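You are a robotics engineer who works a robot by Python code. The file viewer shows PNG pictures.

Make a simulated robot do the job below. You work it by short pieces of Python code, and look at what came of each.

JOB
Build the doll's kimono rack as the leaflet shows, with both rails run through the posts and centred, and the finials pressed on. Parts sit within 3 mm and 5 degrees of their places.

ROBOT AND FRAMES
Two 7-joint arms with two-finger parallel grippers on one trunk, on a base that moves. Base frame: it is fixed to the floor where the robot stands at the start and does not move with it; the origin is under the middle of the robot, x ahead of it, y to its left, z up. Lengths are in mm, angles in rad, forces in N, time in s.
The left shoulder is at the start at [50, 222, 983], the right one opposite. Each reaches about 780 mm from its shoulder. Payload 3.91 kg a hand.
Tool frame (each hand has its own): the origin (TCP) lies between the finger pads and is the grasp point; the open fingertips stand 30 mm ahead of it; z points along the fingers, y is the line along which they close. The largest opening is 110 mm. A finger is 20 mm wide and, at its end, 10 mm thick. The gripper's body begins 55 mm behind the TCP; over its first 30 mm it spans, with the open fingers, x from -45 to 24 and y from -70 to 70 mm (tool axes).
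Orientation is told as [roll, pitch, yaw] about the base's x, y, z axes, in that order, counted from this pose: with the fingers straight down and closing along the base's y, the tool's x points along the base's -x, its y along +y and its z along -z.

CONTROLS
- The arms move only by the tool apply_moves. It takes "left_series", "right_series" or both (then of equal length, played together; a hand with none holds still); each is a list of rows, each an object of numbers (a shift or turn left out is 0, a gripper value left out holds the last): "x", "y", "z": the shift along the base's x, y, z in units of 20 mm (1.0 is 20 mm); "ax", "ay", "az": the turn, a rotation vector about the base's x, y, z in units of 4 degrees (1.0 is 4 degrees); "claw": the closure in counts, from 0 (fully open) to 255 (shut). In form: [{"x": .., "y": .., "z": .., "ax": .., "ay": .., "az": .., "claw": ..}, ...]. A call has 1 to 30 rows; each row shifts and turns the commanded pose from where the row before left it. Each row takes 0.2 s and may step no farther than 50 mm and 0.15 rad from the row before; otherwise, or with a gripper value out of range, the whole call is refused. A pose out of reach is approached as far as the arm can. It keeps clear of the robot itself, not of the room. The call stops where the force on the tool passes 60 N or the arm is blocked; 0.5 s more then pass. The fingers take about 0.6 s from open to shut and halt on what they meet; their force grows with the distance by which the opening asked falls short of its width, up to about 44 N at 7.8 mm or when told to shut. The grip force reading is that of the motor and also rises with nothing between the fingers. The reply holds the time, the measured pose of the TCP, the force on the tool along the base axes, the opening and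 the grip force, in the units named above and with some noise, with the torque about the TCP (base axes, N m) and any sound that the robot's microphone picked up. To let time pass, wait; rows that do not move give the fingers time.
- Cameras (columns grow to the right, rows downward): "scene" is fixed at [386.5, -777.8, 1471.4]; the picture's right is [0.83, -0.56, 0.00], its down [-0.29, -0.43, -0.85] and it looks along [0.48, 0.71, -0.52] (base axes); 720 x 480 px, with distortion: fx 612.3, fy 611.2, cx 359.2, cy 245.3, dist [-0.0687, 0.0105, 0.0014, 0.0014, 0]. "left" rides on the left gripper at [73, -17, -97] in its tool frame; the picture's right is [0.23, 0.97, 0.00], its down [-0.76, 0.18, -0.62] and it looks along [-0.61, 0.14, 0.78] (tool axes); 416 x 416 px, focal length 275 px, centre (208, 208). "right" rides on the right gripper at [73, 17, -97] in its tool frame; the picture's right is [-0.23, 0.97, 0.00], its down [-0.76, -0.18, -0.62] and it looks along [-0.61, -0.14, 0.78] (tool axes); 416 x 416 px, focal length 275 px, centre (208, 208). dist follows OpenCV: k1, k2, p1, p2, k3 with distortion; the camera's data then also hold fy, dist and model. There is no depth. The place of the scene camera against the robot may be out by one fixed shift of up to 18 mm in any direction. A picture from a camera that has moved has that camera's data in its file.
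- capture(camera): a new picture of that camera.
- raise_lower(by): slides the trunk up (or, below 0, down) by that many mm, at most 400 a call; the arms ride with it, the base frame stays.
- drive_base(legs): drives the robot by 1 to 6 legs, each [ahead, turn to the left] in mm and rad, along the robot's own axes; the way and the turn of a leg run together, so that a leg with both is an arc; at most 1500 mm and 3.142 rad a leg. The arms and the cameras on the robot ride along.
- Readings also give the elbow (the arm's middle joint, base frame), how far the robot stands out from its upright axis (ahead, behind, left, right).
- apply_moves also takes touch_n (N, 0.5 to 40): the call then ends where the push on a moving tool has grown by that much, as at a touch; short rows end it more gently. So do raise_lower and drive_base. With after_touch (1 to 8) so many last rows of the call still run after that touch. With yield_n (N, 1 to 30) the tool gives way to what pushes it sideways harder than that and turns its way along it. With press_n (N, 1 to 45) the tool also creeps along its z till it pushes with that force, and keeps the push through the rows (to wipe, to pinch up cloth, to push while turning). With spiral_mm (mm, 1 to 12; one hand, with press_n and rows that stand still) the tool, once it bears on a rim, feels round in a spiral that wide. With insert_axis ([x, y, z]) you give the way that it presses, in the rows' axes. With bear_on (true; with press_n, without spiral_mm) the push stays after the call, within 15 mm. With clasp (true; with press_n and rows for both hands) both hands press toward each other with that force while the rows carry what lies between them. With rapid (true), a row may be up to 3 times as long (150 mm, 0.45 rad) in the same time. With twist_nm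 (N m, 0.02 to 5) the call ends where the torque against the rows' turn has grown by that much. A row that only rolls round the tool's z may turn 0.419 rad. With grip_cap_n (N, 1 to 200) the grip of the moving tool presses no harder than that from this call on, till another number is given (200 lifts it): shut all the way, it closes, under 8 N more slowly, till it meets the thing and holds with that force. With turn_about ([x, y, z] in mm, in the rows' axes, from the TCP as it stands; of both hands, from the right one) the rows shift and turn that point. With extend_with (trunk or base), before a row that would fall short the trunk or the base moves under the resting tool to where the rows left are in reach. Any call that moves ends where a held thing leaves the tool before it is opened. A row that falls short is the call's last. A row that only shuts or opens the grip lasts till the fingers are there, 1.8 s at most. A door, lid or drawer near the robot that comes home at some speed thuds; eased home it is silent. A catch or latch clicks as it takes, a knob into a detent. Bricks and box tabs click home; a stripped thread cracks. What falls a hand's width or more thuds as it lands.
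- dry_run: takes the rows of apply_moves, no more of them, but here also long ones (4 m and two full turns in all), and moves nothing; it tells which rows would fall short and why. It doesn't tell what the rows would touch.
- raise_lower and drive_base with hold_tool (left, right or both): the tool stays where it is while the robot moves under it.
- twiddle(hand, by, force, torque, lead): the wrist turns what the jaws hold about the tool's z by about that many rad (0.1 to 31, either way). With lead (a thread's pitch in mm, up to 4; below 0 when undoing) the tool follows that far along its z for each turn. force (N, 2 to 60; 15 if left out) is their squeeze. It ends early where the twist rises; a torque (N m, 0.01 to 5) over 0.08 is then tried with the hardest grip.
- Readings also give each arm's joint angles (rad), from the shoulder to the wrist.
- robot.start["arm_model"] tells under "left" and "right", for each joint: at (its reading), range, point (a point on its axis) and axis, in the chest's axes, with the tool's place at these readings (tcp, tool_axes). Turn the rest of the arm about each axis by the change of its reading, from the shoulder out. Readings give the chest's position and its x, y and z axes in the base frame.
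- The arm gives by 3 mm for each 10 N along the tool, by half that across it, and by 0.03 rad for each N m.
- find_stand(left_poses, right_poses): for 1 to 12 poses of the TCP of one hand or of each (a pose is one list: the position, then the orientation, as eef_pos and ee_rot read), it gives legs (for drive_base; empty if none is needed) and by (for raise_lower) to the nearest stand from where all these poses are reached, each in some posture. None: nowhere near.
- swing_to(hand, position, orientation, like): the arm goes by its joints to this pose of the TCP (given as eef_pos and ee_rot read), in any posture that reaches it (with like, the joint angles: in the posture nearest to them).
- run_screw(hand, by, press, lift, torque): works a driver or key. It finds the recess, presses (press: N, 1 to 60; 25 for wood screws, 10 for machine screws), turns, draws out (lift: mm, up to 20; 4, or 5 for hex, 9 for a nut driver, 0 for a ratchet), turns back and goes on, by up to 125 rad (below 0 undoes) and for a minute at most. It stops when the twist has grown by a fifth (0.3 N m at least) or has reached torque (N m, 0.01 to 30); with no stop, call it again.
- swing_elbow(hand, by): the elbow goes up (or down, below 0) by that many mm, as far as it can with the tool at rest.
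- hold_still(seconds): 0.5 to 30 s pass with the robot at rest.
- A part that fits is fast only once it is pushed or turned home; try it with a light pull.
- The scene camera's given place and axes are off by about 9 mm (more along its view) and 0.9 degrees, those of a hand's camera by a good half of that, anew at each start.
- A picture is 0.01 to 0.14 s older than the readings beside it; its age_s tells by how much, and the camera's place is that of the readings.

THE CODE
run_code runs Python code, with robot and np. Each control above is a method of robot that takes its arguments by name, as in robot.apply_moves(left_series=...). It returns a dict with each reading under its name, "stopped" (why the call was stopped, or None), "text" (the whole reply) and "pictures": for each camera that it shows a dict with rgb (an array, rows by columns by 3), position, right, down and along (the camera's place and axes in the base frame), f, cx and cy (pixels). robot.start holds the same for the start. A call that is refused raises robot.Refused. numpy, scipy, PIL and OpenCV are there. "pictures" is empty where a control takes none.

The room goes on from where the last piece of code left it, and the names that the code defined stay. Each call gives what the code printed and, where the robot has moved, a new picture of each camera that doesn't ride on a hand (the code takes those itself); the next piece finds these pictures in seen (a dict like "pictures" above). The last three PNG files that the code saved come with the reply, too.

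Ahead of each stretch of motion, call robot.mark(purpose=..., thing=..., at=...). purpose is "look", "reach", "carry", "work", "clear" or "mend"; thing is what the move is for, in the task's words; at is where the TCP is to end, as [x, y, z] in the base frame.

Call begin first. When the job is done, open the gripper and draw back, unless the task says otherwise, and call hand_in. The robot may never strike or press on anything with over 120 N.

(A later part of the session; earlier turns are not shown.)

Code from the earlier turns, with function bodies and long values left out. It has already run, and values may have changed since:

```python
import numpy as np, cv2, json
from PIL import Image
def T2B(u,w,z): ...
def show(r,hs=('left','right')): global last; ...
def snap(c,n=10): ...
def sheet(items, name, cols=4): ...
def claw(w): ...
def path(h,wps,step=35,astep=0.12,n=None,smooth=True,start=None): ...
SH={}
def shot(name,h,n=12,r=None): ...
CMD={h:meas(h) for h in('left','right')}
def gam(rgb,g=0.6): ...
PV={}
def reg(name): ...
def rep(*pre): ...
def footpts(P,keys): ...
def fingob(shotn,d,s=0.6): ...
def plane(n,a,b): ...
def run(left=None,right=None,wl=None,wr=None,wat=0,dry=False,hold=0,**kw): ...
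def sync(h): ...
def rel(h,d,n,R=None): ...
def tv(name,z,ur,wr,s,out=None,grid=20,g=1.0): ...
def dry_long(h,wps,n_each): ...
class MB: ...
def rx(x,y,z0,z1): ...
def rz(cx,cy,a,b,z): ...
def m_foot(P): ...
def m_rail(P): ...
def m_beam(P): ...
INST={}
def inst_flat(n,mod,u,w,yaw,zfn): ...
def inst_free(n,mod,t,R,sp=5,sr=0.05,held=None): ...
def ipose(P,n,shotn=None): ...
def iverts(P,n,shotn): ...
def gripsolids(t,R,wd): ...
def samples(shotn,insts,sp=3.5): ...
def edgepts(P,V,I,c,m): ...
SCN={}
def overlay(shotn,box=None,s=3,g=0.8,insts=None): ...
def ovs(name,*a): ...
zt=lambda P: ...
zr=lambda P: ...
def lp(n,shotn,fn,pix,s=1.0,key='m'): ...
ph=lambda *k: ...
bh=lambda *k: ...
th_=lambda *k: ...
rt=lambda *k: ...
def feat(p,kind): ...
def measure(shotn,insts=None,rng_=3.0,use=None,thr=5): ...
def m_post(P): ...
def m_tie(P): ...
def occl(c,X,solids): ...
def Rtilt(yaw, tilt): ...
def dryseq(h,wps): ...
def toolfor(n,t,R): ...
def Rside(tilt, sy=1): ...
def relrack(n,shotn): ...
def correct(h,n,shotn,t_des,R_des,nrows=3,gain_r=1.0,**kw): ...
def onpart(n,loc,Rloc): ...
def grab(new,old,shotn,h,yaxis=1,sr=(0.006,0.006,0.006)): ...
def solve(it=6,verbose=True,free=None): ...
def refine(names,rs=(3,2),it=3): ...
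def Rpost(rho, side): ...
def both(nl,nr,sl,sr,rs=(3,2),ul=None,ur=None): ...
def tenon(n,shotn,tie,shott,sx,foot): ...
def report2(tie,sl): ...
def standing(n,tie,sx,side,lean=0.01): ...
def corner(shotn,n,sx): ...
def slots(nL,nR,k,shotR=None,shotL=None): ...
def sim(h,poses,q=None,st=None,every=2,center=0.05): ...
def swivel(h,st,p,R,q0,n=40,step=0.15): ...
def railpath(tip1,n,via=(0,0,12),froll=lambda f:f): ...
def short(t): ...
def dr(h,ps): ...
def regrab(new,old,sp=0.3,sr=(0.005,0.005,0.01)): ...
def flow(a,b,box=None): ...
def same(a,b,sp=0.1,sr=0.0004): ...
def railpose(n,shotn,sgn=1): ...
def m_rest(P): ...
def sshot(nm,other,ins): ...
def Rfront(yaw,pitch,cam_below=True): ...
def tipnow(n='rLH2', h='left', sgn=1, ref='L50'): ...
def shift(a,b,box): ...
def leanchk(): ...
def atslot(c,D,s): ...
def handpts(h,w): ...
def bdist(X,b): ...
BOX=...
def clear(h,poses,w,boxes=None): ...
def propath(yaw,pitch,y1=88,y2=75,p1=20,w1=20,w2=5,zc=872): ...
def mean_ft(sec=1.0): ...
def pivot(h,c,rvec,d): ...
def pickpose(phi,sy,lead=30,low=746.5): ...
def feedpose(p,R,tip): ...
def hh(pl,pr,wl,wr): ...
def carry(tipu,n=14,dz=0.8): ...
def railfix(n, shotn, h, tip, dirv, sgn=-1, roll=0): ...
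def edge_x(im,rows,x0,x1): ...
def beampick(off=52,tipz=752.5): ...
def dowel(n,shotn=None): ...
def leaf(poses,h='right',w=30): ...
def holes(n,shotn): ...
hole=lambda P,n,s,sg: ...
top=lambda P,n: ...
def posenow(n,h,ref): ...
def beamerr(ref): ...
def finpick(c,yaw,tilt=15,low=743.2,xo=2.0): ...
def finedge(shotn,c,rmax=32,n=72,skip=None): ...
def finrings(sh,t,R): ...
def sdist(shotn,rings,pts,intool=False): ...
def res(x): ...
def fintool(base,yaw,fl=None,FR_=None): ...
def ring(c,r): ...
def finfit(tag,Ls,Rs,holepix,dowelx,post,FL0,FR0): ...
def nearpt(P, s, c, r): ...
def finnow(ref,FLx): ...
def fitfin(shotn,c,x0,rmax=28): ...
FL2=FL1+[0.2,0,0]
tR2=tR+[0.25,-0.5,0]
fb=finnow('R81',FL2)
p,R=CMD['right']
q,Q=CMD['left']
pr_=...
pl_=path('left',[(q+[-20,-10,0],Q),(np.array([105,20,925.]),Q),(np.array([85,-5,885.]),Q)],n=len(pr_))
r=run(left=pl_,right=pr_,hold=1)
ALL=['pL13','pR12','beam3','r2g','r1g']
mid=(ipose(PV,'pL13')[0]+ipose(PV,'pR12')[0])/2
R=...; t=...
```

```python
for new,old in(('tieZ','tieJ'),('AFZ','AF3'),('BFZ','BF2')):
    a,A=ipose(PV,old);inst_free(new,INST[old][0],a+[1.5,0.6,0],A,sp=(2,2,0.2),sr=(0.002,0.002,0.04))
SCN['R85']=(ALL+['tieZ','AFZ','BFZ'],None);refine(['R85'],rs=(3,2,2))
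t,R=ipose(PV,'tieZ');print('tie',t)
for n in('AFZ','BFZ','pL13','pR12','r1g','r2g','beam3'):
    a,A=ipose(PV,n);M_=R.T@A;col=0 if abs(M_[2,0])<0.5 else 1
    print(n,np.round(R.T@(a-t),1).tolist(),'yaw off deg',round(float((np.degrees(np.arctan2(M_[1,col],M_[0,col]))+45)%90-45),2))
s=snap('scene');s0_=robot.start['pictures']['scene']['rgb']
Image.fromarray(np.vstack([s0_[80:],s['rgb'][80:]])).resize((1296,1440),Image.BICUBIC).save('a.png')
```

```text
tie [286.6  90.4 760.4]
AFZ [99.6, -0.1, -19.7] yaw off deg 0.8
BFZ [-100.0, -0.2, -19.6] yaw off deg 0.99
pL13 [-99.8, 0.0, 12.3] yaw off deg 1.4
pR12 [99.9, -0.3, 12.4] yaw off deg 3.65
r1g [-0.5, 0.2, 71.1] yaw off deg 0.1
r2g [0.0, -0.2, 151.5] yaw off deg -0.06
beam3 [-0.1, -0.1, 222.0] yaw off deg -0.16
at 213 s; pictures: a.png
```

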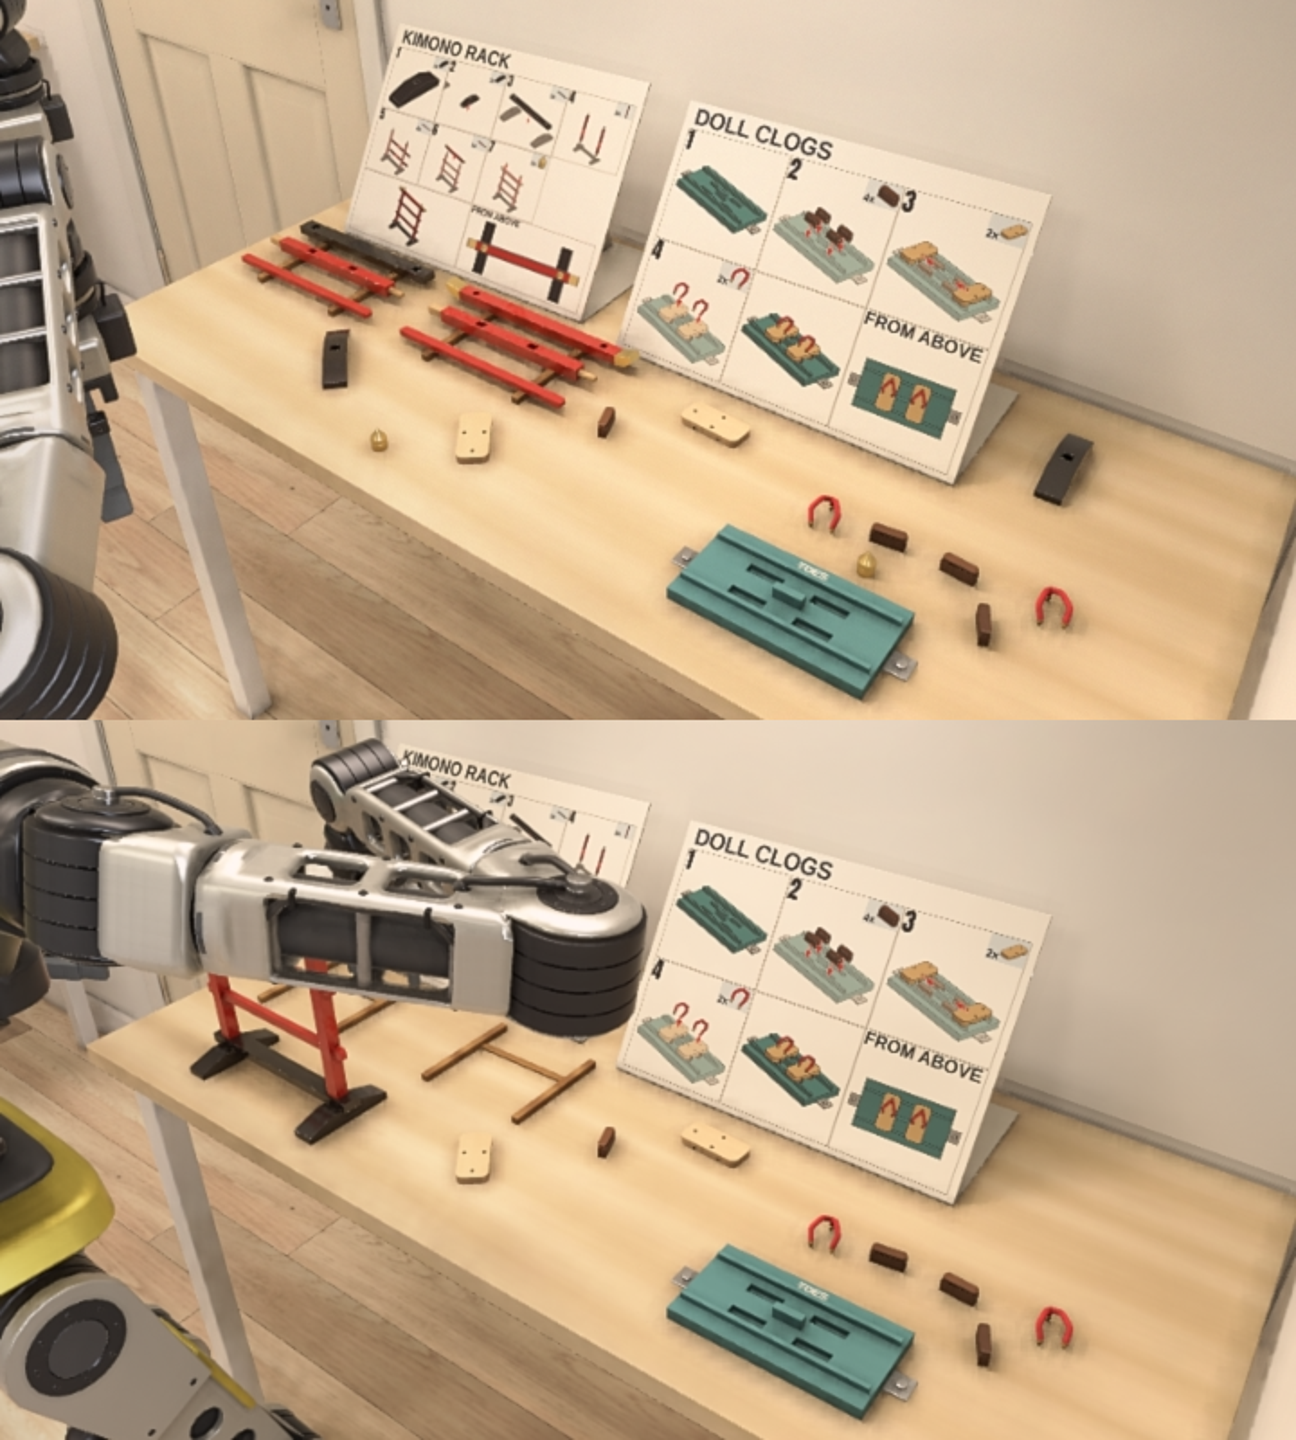

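Request:
hand_in()

```text
Handed in.
```

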